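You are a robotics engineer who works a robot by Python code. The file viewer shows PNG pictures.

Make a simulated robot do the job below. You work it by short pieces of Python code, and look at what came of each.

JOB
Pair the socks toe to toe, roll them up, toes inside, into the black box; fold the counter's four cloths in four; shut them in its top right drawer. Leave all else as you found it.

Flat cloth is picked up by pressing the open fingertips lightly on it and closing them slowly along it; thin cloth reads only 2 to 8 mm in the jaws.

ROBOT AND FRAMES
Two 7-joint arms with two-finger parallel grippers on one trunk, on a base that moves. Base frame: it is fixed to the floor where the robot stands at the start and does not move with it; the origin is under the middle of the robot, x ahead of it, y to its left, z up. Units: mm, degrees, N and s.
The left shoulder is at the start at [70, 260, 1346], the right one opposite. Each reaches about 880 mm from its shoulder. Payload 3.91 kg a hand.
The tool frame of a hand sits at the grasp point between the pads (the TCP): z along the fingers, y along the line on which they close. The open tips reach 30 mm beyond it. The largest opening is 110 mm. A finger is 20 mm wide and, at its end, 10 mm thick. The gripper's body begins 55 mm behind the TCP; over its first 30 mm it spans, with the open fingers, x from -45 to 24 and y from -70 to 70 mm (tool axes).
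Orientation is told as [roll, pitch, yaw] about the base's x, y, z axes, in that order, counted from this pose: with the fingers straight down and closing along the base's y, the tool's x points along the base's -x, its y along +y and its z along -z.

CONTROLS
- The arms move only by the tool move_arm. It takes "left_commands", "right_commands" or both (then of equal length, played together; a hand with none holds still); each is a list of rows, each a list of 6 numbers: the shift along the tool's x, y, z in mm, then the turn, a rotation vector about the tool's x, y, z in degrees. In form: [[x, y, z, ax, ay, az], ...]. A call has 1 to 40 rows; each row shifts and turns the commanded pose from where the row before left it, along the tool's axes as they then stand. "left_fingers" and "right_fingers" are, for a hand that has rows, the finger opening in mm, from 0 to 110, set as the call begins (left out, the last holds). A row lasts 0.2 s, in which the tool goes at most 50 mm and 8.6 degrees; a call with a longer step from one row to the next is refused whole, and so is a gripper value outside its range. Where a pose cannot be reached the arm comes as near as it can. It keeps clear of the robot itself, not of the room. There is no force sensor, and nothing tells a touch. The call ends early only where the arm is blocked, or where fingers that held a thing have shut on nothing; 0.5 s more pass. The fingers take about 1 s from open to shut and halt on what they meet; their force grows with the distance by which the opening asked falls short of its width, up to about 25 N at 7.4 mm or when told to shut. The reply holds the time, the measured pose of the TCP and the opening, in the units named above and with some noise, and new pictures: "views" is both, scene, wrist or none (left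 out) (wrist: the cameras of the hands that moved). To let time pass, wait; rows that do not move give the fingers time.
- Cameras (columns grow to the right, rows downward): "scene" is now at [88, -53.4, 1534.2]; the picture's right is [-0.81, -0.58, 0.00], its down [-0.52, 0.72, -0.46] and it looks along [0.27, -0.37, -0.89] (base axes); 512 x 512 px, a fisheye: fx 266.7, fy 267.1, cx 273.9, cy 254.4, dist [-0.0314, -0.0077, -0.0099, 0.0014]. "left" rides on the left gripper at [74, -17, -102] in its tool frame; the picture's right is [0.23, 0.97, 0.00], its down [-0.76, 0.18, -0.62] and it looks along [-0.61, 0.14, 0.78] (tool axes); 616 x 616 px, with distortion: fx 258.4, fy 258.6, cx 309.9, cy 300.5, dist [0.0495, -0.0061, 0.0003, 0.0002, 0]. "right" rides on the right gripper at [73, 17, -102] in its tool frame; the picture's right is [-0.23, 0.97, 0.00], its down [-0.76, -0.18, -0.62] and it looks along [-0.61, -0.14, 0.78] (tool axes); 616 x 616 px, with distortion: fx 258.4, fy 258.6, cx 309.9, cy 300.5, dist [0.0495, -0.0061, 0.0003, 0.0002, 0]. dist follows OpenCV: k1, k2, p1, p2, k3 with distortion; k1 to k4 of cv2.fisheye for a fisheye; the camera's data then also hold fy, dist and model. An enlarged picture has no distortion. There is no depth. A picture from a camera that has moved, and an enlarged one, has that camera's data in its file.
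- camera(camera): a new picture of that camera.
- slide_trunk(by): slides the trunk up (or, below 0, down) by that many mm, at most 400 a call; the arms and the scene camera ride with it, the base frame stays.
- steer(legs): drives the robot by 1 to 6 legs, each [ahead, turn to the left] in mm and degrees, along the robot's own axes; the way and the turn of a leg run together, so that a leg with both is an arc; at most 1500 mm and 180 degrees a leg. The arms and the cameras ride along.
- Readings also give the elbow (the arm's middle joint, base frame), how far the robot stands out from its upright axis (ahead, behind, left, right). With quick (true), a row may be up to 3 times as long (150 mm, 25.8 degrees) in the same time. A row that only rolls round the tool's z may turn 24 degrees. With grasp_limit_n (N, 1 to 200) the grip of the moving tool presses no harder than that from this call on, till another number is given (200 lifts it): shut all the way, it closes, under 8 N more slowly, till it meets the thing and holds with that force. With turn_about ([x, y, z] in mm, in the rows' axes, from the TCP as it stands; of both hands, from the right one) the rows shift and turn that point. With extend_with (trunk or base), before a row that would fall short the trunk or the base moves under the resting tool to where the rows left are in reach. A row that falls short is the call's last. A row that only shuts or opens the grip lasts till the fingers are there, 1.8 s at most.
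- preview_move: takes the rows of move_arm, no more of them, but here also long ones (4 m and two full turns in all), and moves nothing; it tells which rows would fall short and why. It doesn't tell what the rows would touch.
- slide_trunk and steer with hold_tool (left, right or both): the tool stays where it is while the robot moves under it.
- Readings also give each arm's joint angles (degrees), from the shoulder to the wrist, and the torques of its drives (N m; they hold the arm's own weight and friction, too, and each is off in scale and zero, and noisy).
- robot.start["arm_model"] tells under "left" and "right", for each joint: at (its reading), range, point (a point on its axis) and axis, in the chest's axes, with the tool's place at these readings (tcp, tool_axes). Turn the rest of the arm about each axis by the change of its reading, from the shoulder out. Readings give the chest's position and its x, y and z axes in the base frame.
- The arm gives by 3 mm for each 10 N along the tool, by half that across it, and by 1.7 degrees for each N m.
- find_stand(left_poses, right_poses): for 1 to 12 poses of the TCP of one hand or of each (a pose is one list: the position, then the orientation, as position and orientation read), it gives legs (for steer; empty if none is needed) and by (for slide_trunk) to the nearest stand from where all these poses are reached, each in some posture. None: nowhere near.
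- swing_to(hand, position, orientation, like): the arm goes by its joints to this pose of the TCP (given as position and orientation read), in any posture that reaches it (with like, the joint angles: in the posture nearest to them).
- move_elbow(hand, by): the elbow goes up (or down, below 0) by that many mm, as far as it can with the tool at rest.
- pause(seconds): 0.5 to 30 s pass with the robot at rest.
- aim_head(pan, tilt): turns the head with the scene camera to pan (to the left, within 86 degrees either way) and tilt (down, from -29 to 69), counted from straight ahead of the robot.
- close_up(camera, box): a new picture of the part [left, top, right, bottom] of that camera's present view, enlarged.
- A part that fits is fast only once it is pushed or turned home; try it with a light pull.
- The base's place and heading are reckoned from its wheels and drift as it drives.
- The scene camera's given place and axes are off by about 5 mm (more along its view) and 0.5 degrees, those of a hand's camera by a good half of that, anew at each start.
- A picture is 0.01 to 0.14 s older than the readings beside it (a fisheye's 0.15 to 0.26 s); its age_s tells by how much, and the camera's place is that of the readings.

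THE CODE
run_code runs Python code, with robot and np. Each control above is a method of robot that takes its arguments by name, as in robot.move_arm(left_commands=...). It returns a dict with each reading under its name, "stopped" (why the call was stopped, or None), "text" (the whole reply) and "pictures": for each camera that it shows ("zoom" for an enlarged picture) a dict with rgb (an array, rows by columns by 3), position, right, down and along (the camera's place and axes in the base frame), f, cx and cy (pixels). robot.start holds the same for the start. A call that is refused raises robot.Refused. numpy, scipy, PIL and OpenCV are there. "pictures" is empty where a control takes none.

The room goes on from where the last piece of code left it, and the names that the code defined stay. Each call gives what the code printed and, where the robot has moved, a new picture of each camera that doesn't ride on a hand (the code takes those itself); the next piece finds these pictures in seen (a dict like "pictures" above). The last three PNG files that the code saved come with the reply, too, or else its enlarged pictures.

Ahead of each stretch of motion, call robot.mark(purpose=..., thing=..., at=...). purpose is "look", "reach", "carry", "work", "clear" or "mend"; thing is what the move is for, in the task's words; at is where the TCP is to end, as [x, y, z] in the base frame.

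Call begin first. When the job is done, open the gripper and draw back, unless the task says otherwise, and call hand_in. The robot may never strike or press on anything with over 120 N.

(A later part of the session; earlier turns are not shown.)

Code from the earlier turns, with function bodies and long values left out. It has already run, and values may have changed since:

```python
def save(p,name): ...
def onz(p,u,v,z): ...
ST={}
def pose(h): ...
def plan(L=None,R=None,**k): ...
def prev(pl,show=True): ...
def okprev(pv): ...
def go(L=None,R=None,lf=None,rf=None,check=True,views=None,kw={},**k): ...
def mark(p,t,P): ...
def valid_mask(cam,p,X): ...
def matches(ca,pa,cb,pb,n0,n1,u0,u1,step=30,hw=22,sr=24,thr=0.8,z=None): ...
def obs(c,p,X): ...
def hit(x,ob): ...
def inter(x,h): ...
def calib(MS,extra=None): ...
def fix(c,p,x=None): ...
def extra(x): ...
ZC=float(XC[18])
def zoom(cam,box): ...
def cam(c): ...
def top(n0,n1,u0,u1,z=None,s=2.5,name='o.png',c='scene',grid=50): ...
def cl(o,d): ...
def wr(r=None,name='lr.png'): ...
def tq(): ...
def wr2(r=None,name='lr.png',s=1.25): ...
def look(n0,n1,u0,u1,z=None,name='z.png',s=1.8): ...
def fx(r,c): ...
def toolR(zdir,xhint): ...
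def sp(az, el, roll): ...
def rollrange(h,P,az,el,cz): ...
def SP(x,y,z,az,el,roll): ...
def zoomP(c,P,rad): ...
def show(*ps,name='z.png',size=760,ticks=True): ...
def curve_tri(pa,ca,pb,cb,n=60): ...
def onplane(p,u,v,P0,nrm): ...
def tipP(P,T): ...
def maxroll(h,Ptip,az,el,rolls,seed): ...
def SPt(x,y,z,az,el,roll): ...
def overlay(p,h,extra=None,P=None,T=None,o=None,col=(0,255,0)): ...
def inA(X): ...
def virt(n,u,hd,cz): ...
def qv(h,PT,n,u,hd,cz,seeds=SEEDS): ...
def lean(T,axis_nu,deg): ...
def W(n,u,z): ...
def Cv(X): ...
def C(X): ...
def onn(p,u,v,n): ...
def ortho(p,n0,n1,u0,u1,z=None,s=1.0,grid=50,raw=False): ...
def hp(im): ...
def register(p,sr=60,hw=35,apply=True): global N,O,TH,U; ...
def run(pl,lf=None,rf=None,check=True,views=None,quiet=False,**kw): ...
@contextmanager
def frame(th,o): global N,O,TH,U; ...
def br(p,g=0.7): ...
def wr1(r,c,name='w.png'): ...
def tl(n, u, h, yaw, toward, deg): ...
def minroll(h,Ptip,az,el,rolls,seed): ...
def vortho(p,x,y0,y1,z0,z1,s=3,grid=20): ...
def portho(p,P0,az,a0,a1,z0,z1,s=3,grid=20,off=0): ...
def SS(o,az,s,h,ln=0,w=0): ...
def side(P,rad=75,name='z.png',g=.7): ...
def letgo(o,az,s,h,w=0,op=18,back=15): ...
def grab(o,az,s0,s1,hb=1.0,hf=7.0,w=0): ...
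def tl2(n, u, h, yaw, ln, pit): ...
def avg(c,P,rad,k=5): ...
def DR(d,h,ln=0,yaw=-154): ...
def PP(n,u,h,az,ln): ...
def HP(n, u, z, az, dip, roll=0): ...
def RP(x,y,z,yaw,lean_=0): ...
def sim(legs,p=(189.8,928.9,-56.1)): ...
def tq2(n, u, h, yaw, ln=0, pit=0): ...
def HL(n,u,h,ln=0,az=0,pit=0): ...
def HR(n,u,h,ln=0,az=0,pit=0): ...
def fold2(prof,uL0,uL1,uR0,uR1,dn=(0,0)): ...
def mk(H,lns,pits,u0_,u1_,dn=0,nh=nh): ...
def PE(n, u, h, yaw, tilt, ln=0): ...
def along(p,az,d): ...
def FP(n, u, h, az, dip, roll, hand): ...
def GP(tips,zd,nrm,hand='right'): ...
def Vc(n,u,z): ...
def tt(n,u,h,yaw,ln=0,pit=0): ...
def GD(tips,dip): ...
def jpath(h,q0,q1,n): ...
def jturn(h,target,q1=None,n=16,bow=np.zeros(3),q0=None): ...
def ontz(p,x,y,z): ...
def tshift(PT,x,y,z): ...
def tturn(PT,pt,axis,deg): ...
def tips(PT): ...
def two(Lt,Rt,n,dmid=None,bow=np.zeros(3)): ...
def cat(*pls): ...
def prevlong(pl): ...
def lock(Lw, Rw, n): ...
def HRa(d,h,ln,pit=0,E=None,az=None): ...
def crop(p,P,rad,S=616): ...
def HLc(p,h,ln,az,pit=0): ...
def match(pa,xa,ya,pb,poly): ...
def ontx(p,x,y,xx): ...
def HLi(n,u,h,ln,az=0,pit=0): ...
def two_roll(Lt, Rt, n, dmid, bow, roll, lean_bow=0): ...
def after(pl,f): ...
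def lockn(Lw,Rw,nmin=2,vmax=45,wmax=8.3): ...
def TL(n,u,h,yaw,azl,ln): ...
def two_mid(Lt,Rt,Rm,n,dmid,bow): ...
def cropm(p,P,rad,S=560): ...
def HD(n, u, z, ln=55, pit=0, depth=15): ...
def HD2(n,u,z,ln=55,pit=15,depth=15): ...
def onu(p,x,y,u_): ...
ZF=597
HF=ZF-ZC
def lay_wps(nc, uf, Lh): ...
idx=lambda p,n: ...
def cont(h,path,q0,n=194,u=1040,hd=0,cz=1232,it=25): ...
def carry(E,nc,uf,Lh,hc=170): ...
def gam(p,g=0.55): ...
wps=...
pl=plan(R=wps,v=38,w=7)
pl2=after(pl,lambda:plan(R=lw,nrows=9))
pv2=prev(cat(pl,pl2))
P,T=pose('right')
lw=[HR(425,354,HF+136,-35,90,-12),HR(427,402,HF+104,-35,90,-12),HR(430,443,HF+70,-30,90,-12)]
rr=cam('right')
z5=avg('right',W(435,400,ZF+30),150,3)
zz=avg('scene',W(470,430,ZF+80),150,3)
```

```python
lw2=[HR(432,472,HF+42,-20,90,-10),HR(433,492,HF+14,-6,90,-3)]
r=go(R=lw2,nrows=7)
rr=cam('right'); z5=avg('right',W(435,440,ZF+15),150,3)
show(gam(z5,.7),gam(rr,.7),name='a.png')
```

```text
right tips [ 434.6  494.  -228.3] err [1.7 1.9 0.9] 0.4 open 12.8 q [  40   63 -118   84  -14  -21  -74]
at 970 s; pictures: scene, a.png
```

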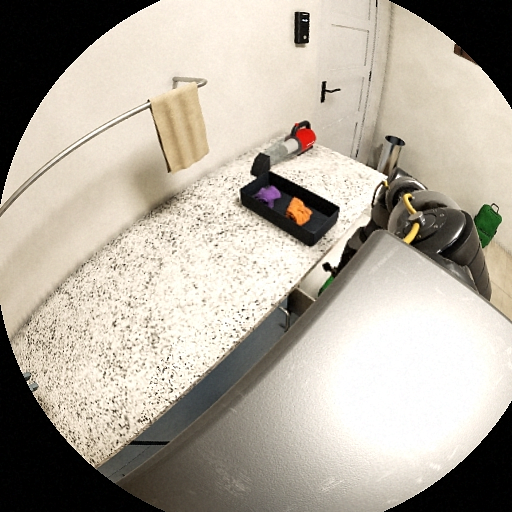

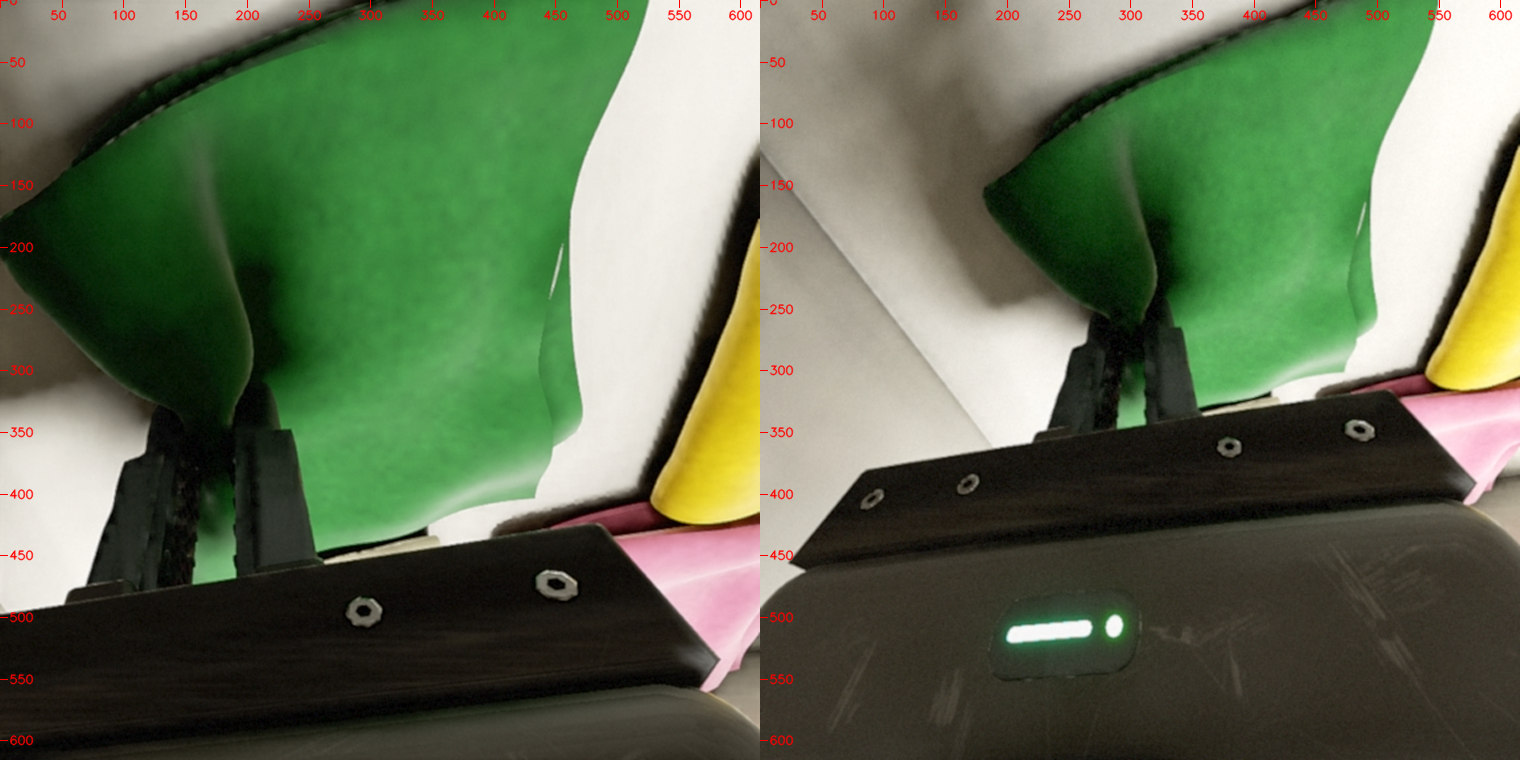

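```python
up=HR(400,430,HF+225,-3,90,-6)
mark('clear','green cloth',up)
r=go(R=[HR(433,510,HF+14,-4,90,-3)],rf=54,nrows=3)
r=go(R=[HR(428,513,HF+44,-3,90,-8),HR(412,490,HF+120,-3,90,-9),up],v=34)
rr=cam('right'); zz=avg('right',W(420,450,ZF+10),150,3)
show(gam(zz,.8),rr,name='a.png')
ra=dict(rr); ra['rgb']=np.mean([cam('right')['rgb'].astype(float) for i in range(4)],0).astype(np.uint8)
im=ortho(ra,170,560,150,640,ZF+10,2.5,50); save(im,'o.png')
```

```text
right tips [ 434.7  511.9 -228.2] err [1.7 1.9 1. ] 0.1 open 54.4 q [  40   63 -117   85  -14  -21  -74]
  right tips [401.3 432.6 -15.9] err [1.3 2.5 1.8] 0.2 open 54.4 q [  54   99 -106  113  -33  -16  -85]
at 973 s; pictures: scene, a.png, o.png
```

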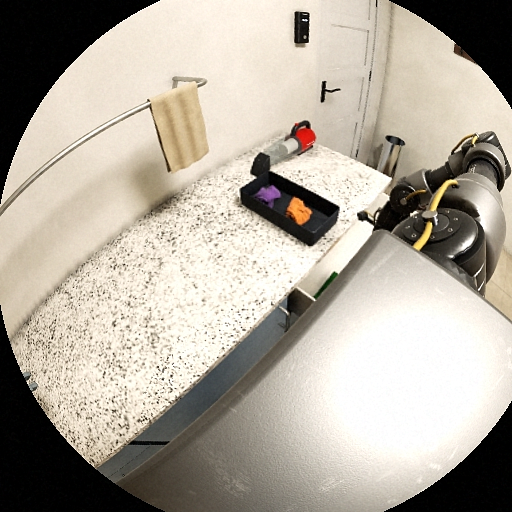

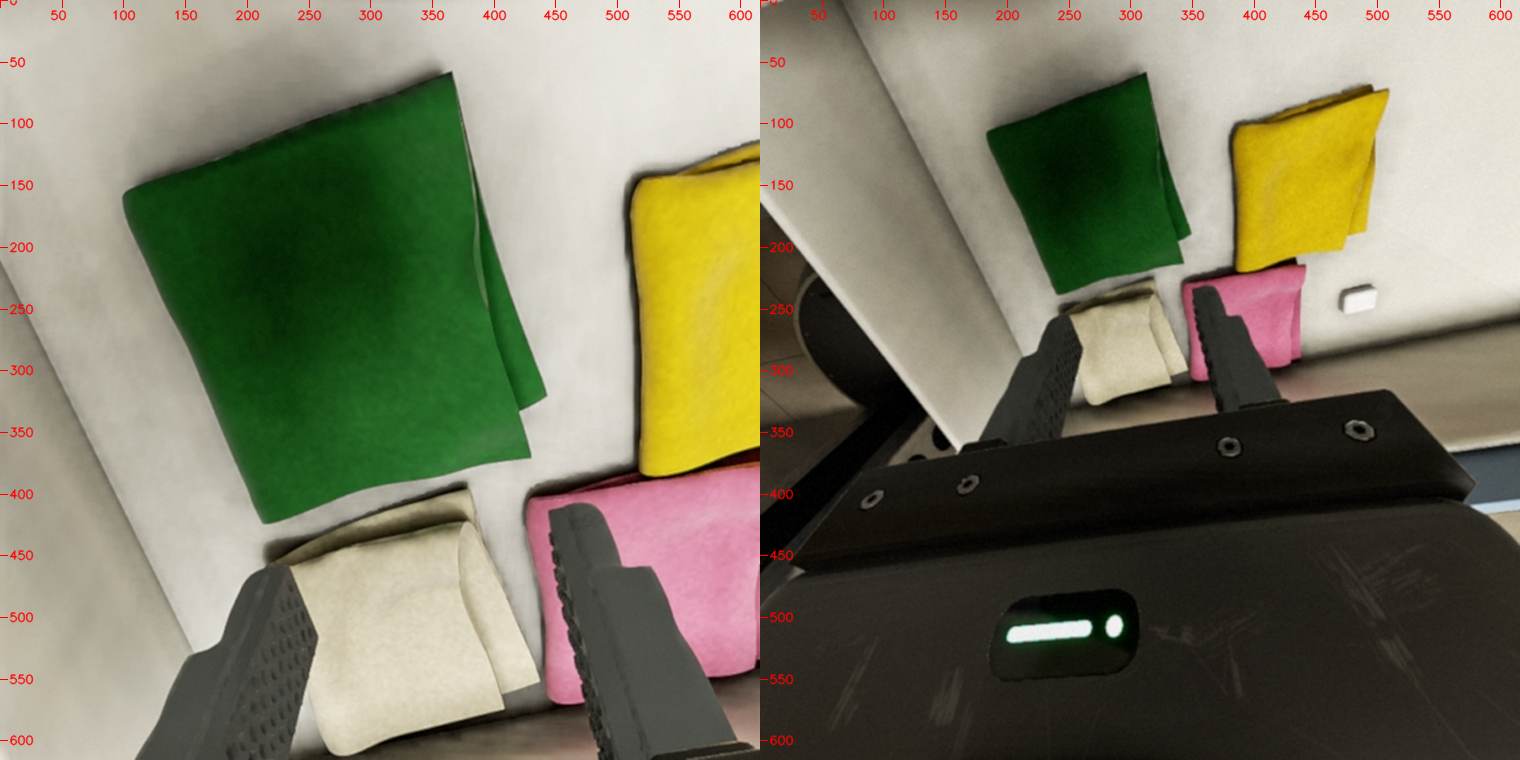

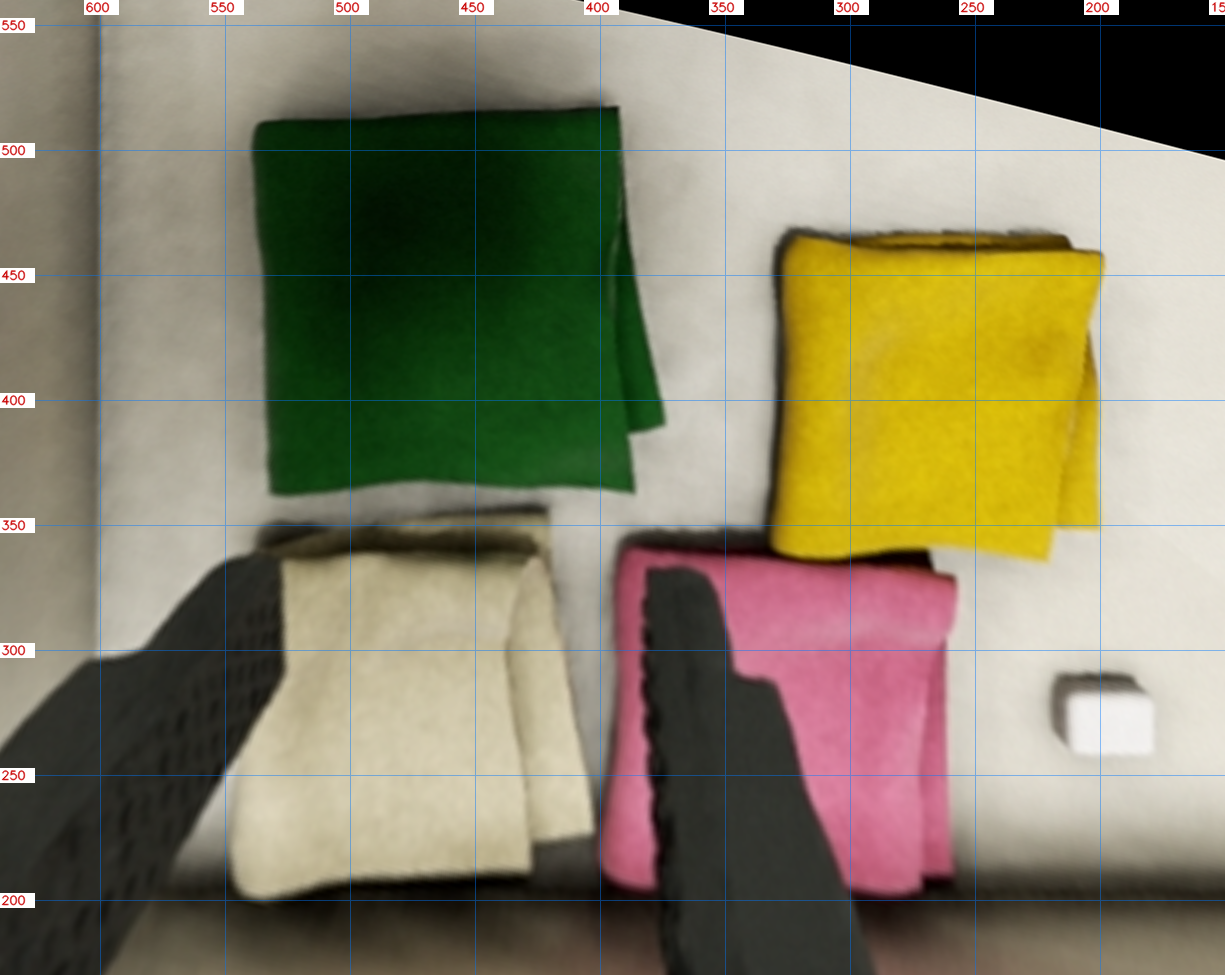

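```python
zg=avg('right',W(440,460,ZF+10),105,8); zc=avg('right',W(280,470,ZF+10),100,8)
show(gam(zg,.5),gam(zc,.9),name='a.png')
RA0=ra
zs=avg('scene',W(490,500,ZF+10),120,4); show(gam(zs,.6),name='b.png')
```

```text
at 973 s; pictures: a.png, b.png
```

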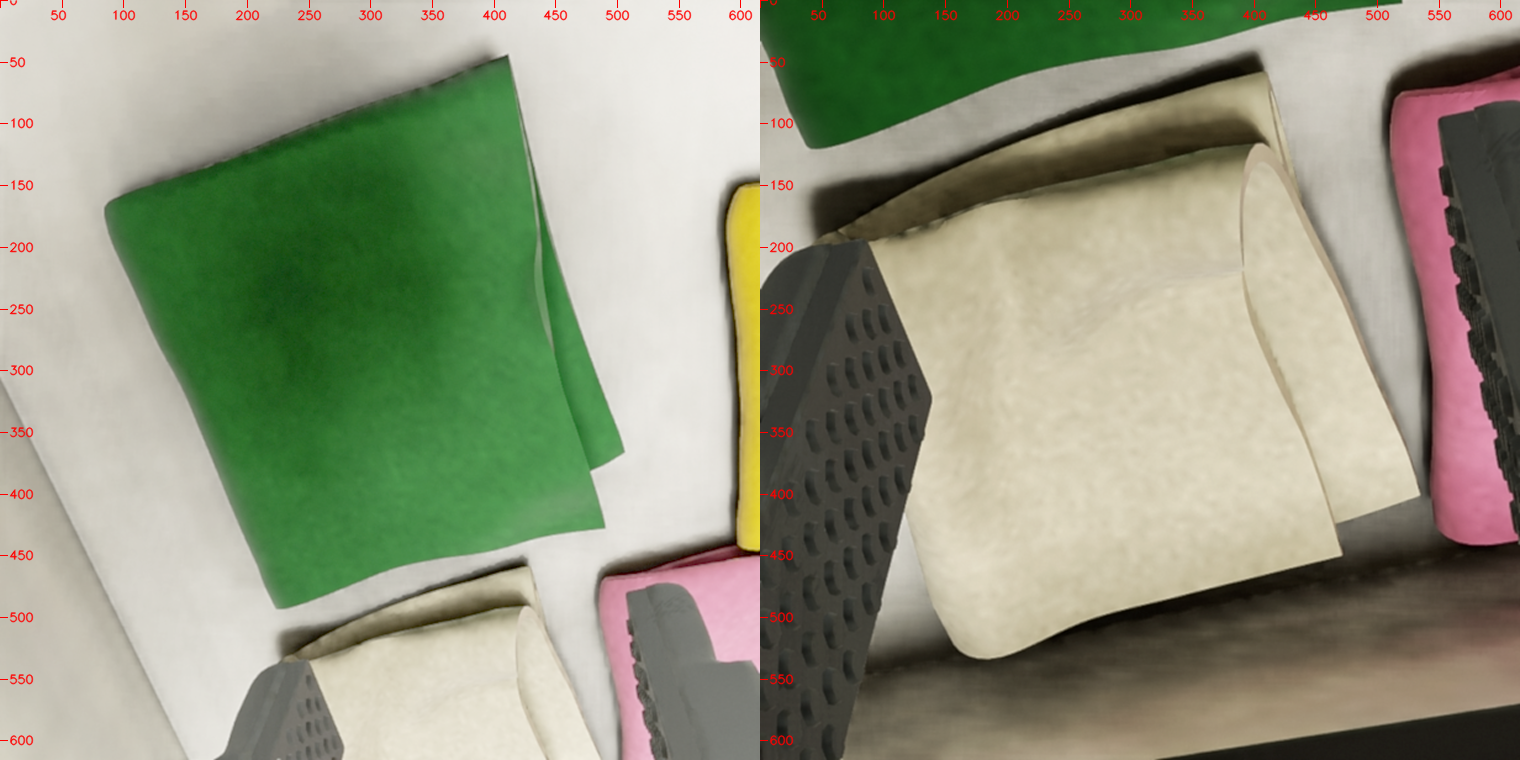

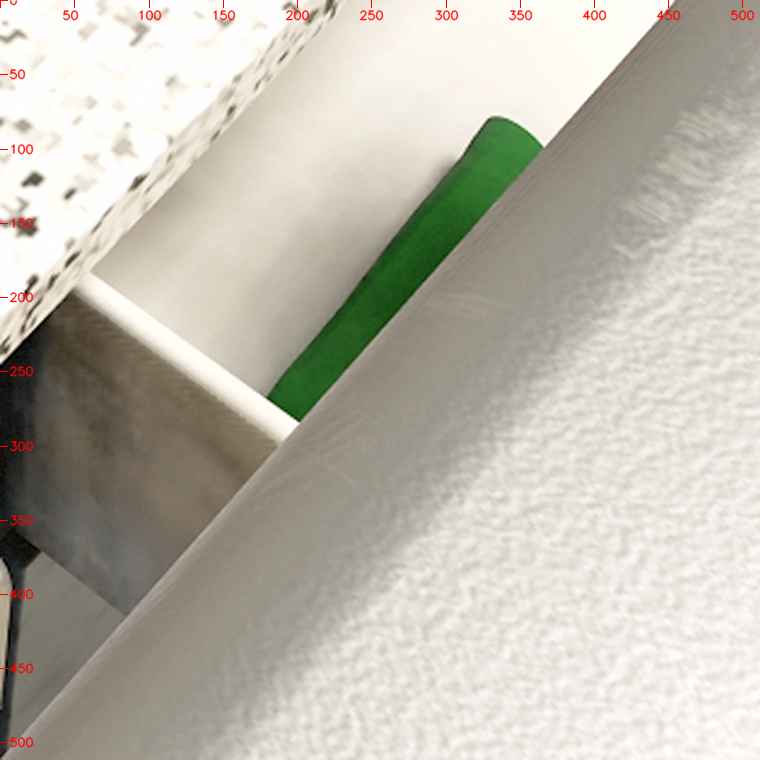

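```python
H0=HD2(132,305,714,45,22); H1=HD2(506,305,714,55,10)
wps=[TL(290,385,35,140,-70,20),TL(125,290,10,90,-60,30),TL(120,300,-80,80,-35,35),tshift(H0,0,0,-28)]
pl=plan(R=wps,v=40,w=7.5); pv=prev(pl)
pl2=after(pl,lambda:plan(R=[H0,H1],nrows=12)); pv2=prev(cat(pl,pl2))
for cz in (1232,1260,1290):
    Q,mg=cont('right',cat(pl,pl2)['right'],ST['right_joint angles'],cz=cz); print(cz,mg.round().astype(int)); print(Q[[5,10,len(pl['right'])-1,-6,-1]].round().astype(int))
```

```text
20 rows: every row is in reach
32 rows: every row is in reach
1232 [23 22 20 19 17 16 15 17 21 25 24 16 10  6  3  2  3  1  1  1  5  6  7  8 11 14 18 23 27 31 35 39]
[[   0  118  -88  128    6  -25  -59]
 [ -25  106 -109  114   60  -22  -35]
 [ -53   56  -74   45   83  -12   11]
 [ -30   73  -75   66   66   -8    5]
 [ -13   73  -66   64   45    2    2]]
1260 [26 24 23 21 20 19 18 20 24 28 26 19 14 10  8  7  7  5  5  6 10 11 12 13 15 18 22 26 30 34 38 41]
[[  -5  114  -85  125    9  -27  -59]
 [ -27  102 -105  111   58  -24  -34]
 [ -50   50  -71   35   78   -7   15]
 [ -29   67  -71   59   62   -4    5]
 [ -12   67  -63   57   43    6    1]]
1290 [30 28 26 25 23 22 21 23 27 31 29 23 18 15 13 12 11 10  9 13 20 20 20 20 21 23 26 30 33 37 41 44]
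[[  -8  109  -83  122   10  -29  -59]
 [ -27   99 -101  108   55  -26  -33]
 [ -48   41  -52   23   71   13   13]
 [ -28   61  -65   50   58    2    5]
 [ -10   61  -59   47   40   12   -1]]
at 973 s; pictures: scene
```

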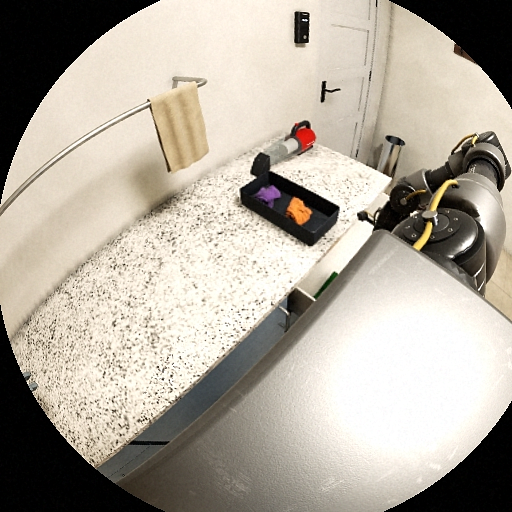

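```python
def handpts(PT,op=34):
    P,T=PT; pts=[]
    for x in (-45,24):
        for y in (-70,70):
            for z in (-55,-100): pts.append((x,y,z))
    for x in (-10,10):
        for y in (-op/2-10,op/2+10): pts.append((x,y,30))
    for y in (-3,37):
        for z in (-90,-125): pts.append((95,y,z))
    return np.array([C(P+T@np.array(p,float)) for p in pts])
def dpanel(X):
    d=np.c_[np.maximum(np.maximum(167-X[:,0],X[:,0]-185),0),np.maximum(X[:,2]-812,0)]
    return np.linalg.norm(d,axis=1).min()
print([round(dpanel(handpts(x))) for x in pl['right']], round(dpanel(handpts(H0))))
mark('reach','drawer handle',H0)
r=run(pl,rf=34)
rr=cam('right'); zz=avg('right',W(132,300,714),90,2)
show(zz,rr,name='a.png')
```

```text
[174, 163, 154, 146, 133, 118, 105, 85, 64, 50, 43, 45, 43, 41, 21, 19, 21, 21, 21, 22] 3
  right tips [ 125.2  312.7 -116.8] err [1.7 2.8 1.4] 0.1 open 33.6 q [ -38   45 -115   13   75  -38   40]
at 980 s; pictures: scene, a.png
```

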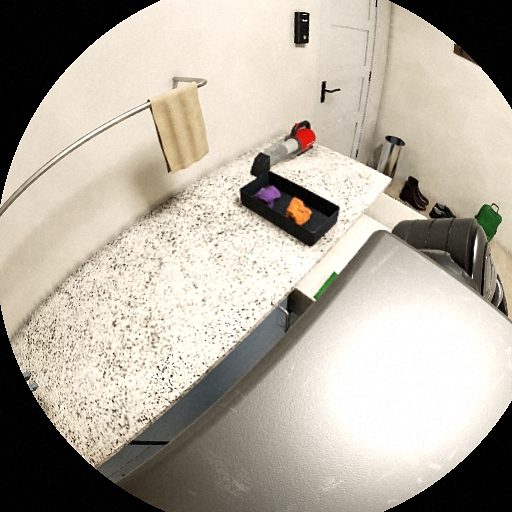

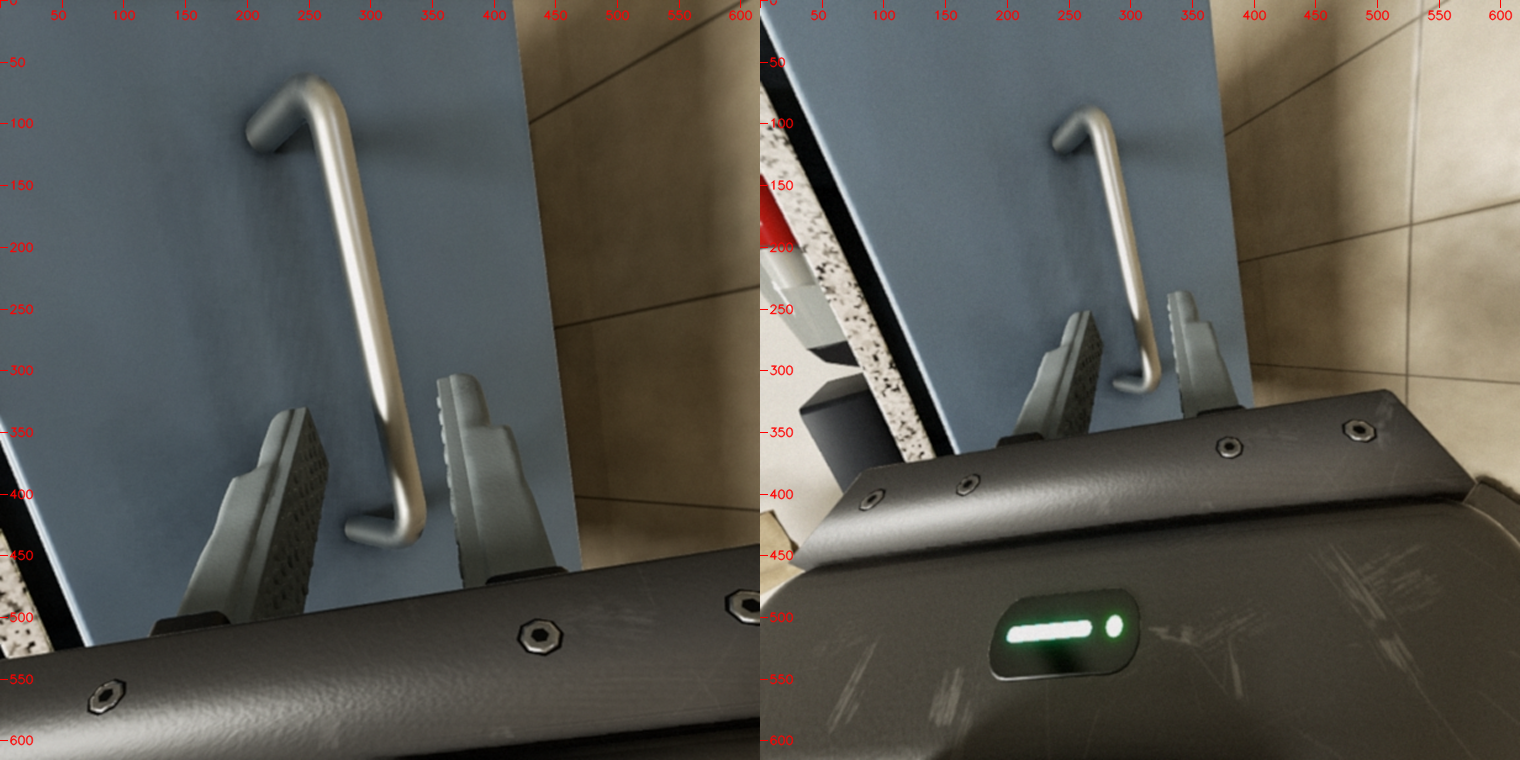

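```python
for px in [(278,100),(296,190),(315,295)]: print(onn(rr,*px,132).round(1))
for px in [(243,116),(288,310)]: print(onn(rr,*px,167).round(1), [onu(rr,*px,uu).round(1) for uu in (224,351)])
H0=HD2(130.5,303,713,46,22,13)
print(round(dpanel(handpts(H0,34))))
pl=plan(R=[H0],nrows=3); pv=prev(pl)
```

```text
[132.  231.  711.5]
[132.  274.7 712. ]
[132.  337.9 714.5]
[167.  224.3 713.1] [array([167.6, 224. , 712.7]), array([-120.7,  351. ,  891.1])]
[167.  352.1 715.7] [array([-200.2,  224. ,  937.1]), array([163.9, 351. , 717.5])]
6
3 rows: every row is in reach
at 980 s; pictures: scene
```

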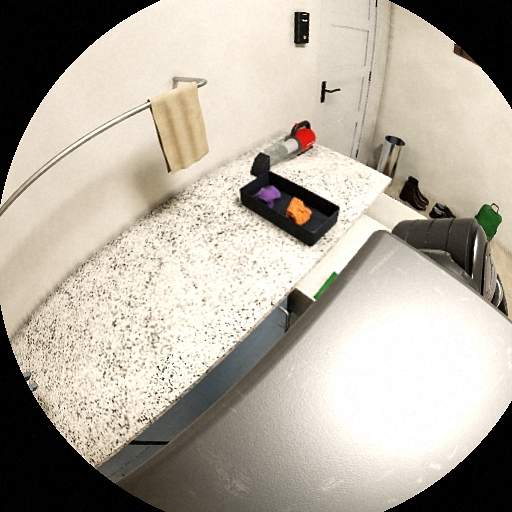

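```python
mark('reach','drawer handle',H0)
r=run(pl)
r=go(R=[H0],rf=0,nrows=1,kw=dict(grasp_limit_n=15))
H1=HD2(504,303,713,55,10,13)
mark('work','top right drawer',H1)
pl=plan(R=[H1],v=28); pv=prev(pl)
print([ (C(x[0]+17*x[1][:,2])).round(1).tolist() for x in pl['right'][::4]])
print(ST['right_joint torques'])
```

```text
right tips [ 140.5  300.8 -134.6] err [1.4 2.7 1.6] 0.3 open 33.6 q [ -36   43 -131    3   61  -49   60]
  right tips [ 141.3  300.5 -134.1] err [2.  2.3 1.9] 0.4 open 10.0 q [ -36   42 -135    2   58  -52   64]
16 rows: every row is in reach
[[148.2, 303.0, 713.0], [233.6, 303.0, 712.9], [346.4, 303.0, 712.9], [447.7, 303.0, 712.9]]
[-11.18, 12.74, -0.84, 0.0, -0.28, -0.41, 0.09]
at 982 s; pictures: scene
```

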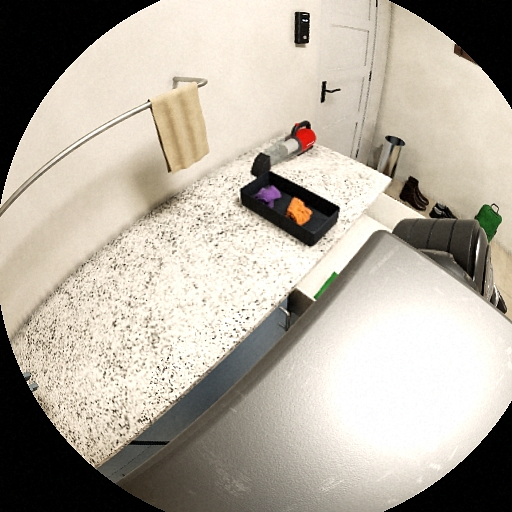

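```python
pa=plan(R=[HD2(494,303,713,55,10,13)],nrows=16)
pb=after(pa,lambda:plan(R=[H1],nrows=3,ease=False))
mark('work','top right drawer',H1)
r=run(cat(pa,pb))
print(ST['right_joint torques']); P,T=pose('right'); print(C(P+17*T[:,2]))
rr=cam('right'); zz=avg('scene',W(540,600,780),140,3)
show(zz,gam(rr,.7),name='a.png')
```

```text
right tips [ 515.5  302.4 -134. ] err [1.1 1.8 1.1] 0.4 open 10.0 q [  13   60 -119   37   59  -11   29]
[3.74, 17.27, 0.49, -2.65, 1.44, -0.15, 0.09]
[505.  304.7 714.1]
at 986 s; pictures: scene, a.png
```

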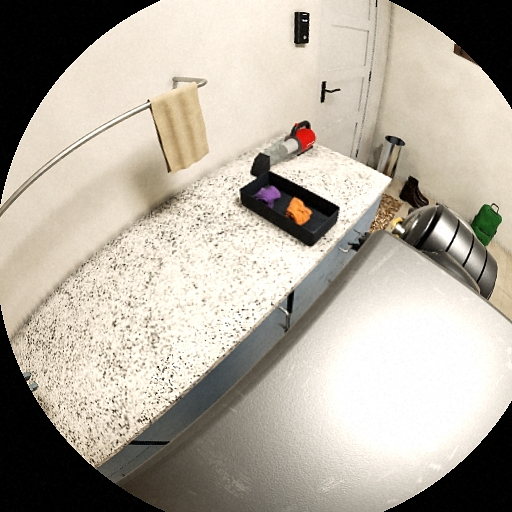

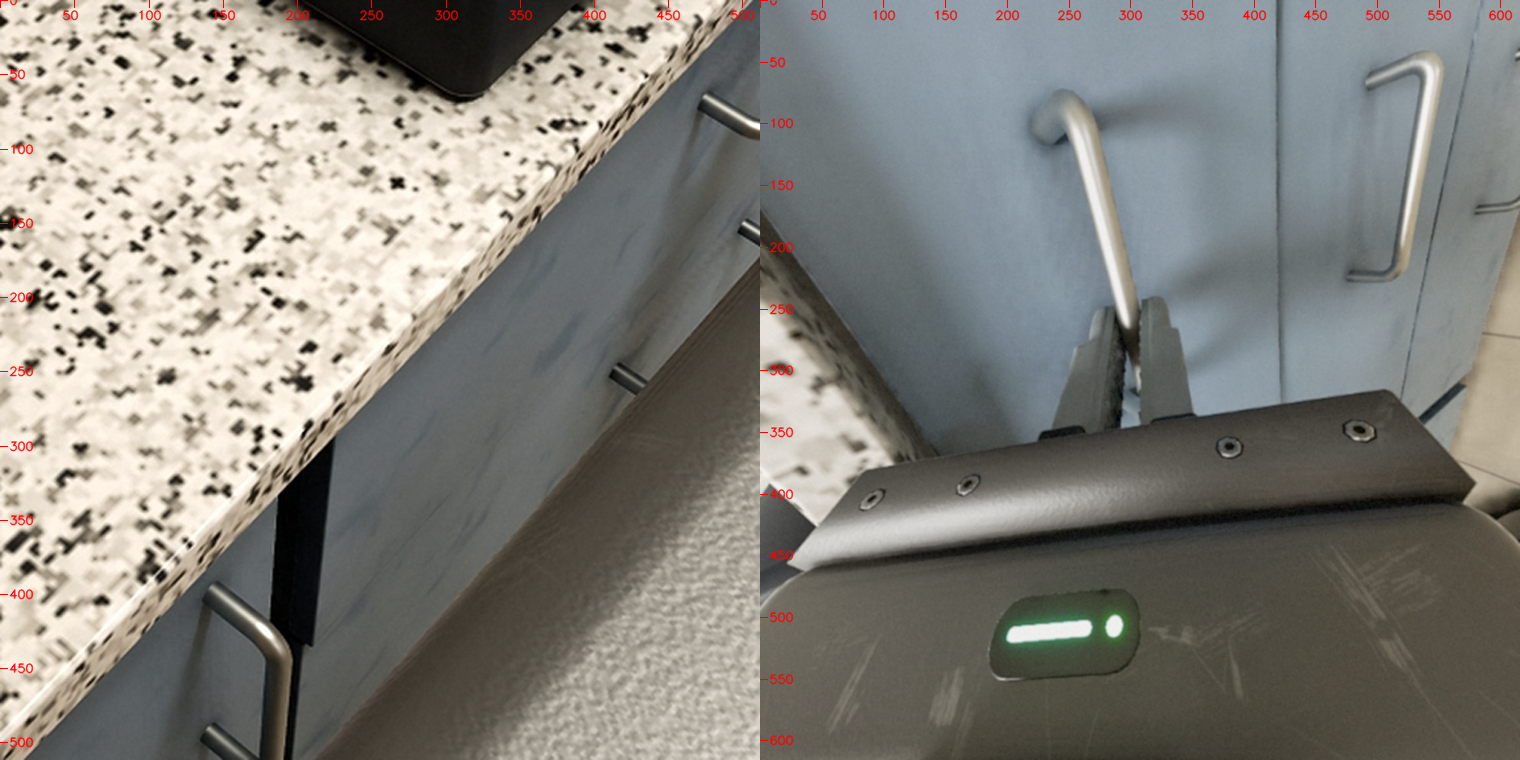

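```python
print('foot',onu(rr,232,103,224).round(1), C(onz(rr,232,103,713)).round(1))
print('bar',[C(onz(rr,*px,713)).round(1) for px in [(262,112),(280,180),(297,245)]])
print('lower foot',[onu(rr,493,66,224).round(1),onu(rr,478,223,351).round(1)])
z6=avg('scene',W(540,625,640),45,5); 
show(gam(z6,.6),name='a.png')
```

```text
foot [537.3 224.  711.6] [533.7 224.8 713. ]
bar [array([504.7, 234.8, 713. ]), array([504. , 259.8, 713. ]), array([503.4, 289.9, 713. ])]
lower foot [array([547. , 224. , 471.8]), array([539.5, 351. , 484.5])]
at 986 s; pictures: a.png
```

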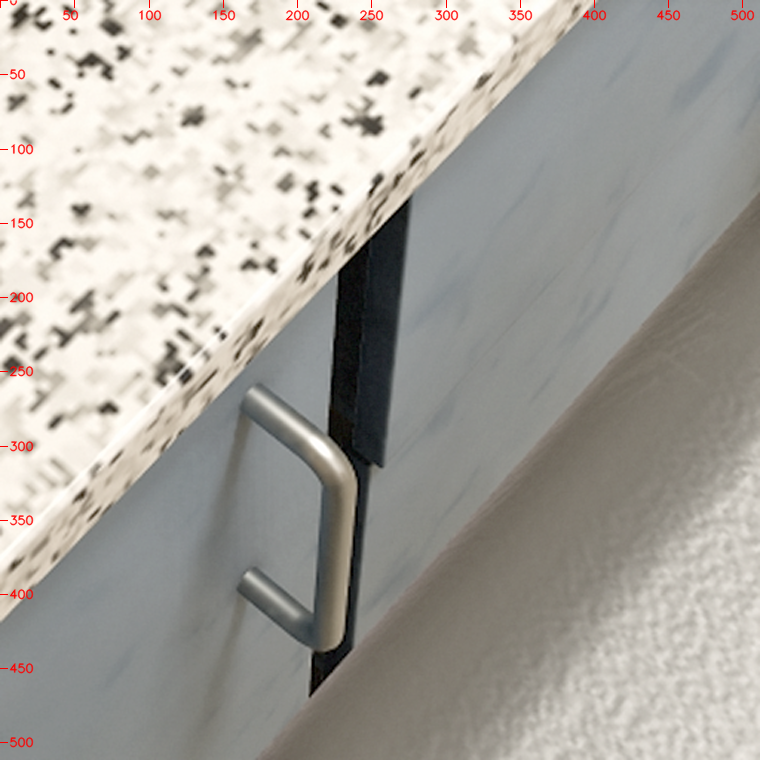

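```python
a=onn(z6,248.5,312,541); b=onu(z6,258,314,a[1]); print(a.round(1),b.round(1))
step=a[0]-b[0]; print(step)
H2=HD2(504+min(step,6)+1.5,303,713,55,10,13)
mark('work','top right drawer',H2)
r=go(R=[H2],nrows=2,ease=False)
print(ST['right_joint torques']); P,T=pose('right'); print(C(P+17*T[:,2]))
z7=avg('scene',W(540,625,640),45,5); rr=cam('right')
show(gam(z7,.6),gam(rr,.7),name='a.png')
```

```text
[541.  627.3 583.7] [535.2 627.3 589.6]
5.802400555470058
  right tips [ 518.7  302.4 -134.1] err [-3.   1.8  1.1] 0.4 open 10.0 q [  13   60 -119   37   58  -10   29]
[7.34, 16.57, 1.67, -2.94, 1.91, -0.38, 0.04]
[508.3 304.7 714.1]
at 987 s; pictures: scene, a.png
```

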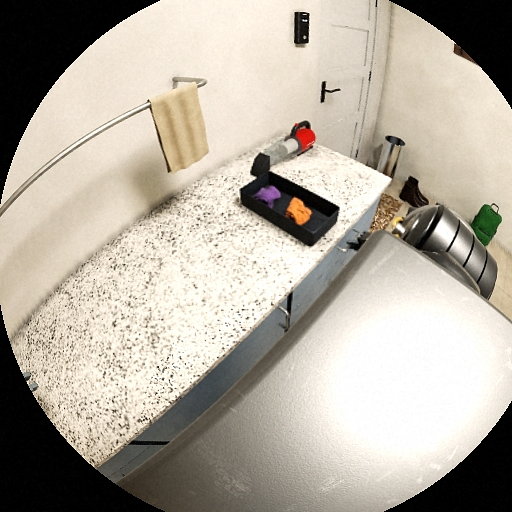

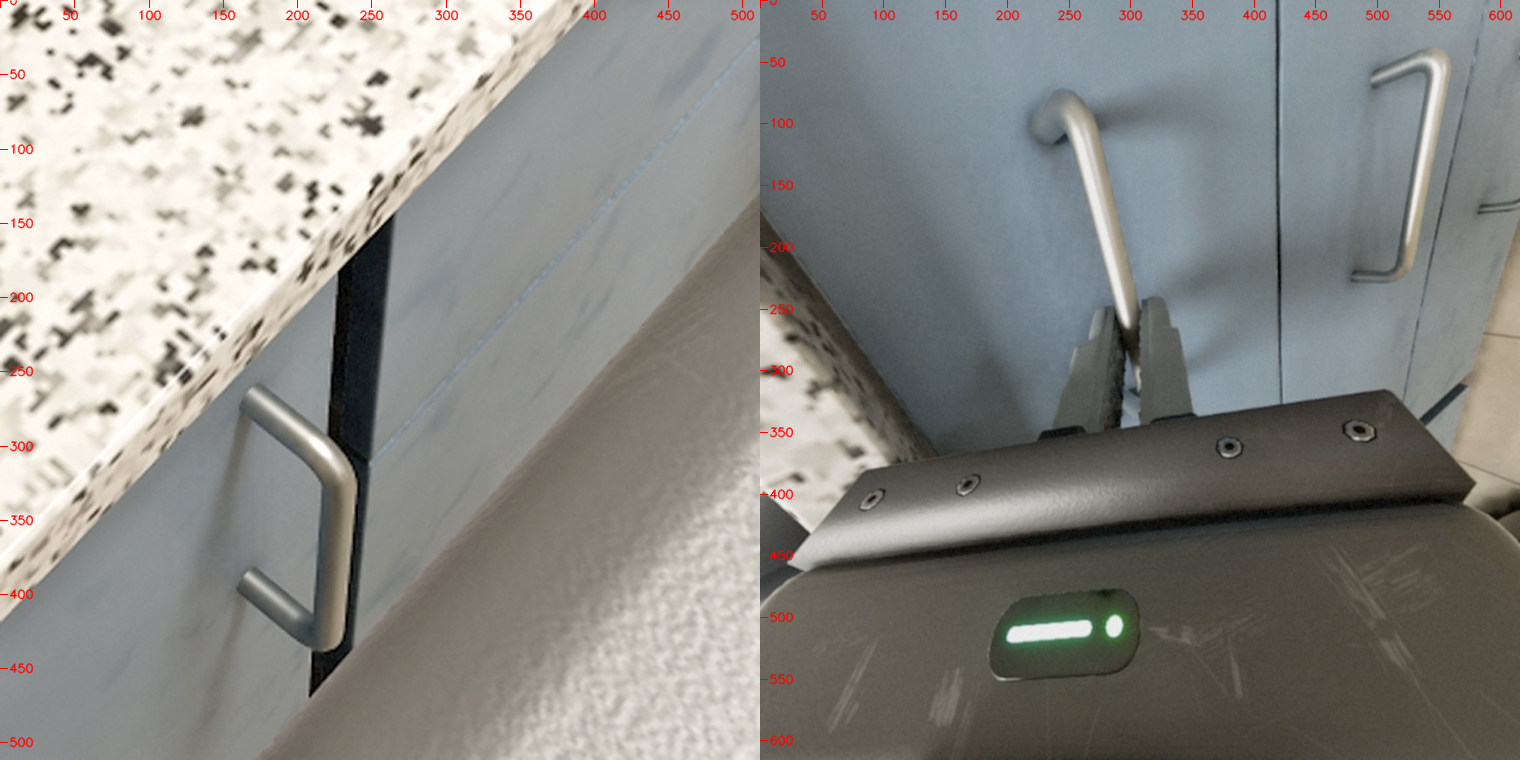

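```python
Hr=HD2(506,303,713,55,10,13)
back=tshift(Hr,0,0,-170)
mark('clear','top right drawer',back)
pl=plan(R=[Hr],nrows=1,ease=False)
pl['right']=pl['right']*2
pl2=after(pl,lambda:plan(R=[tshift(Hr,0,0,-30),back],v=32))
r=run(cat(pl,pl2),rf=32)
z7=avg('scene',W(540,625,640),45,5); rr=cam('right')
show(gam(z7,.6),gam(rr,.7),name='a.png')
zb=avg('scene',W(730,435,ZC+30),190,5); show(gam(zb,.7),name='b.png')
```

```text
right tips [380.6 332.  -37.6] err [1.2 1.7 1.4] 0.2 open 32.0 q [  -7   77 -109   72   79  -13    6]
at 989 s; pictures: scene, a.png, b.png
```

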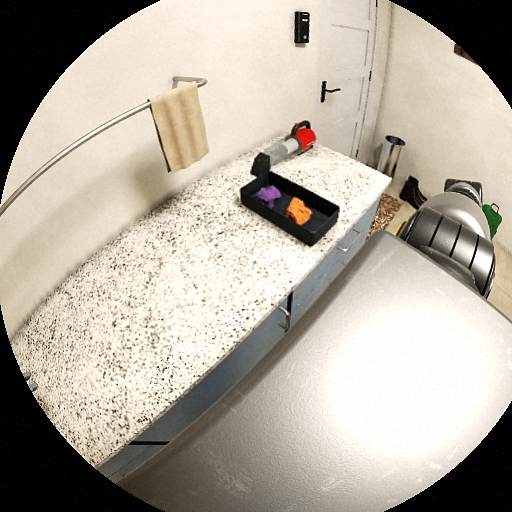

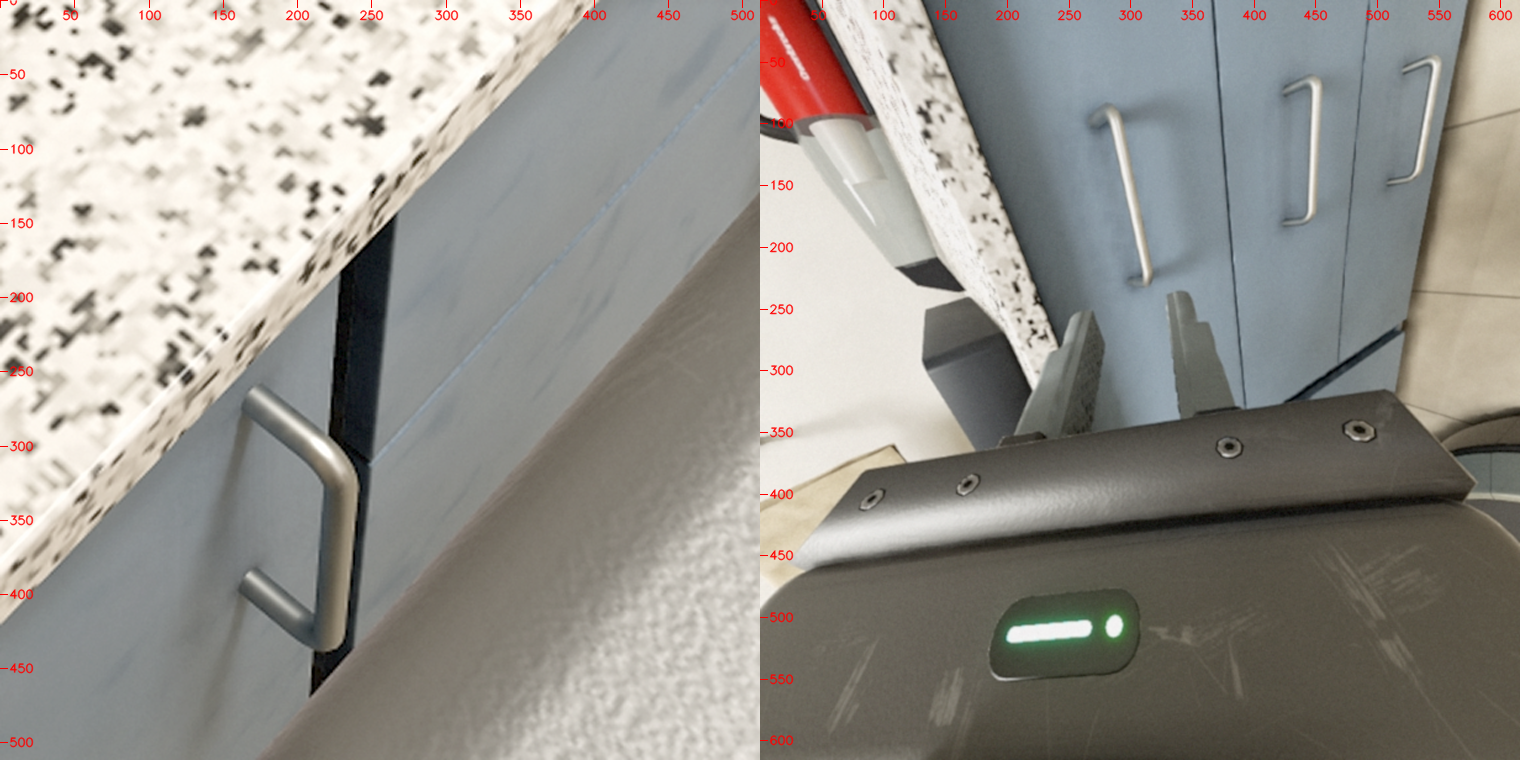

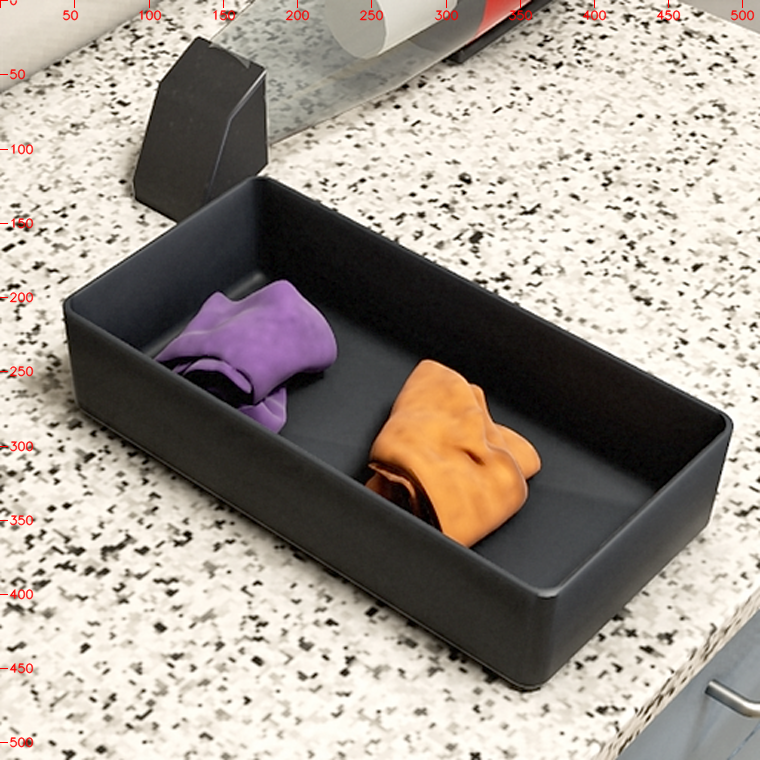

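Request:
hand_in()

```text
Handed in.
```

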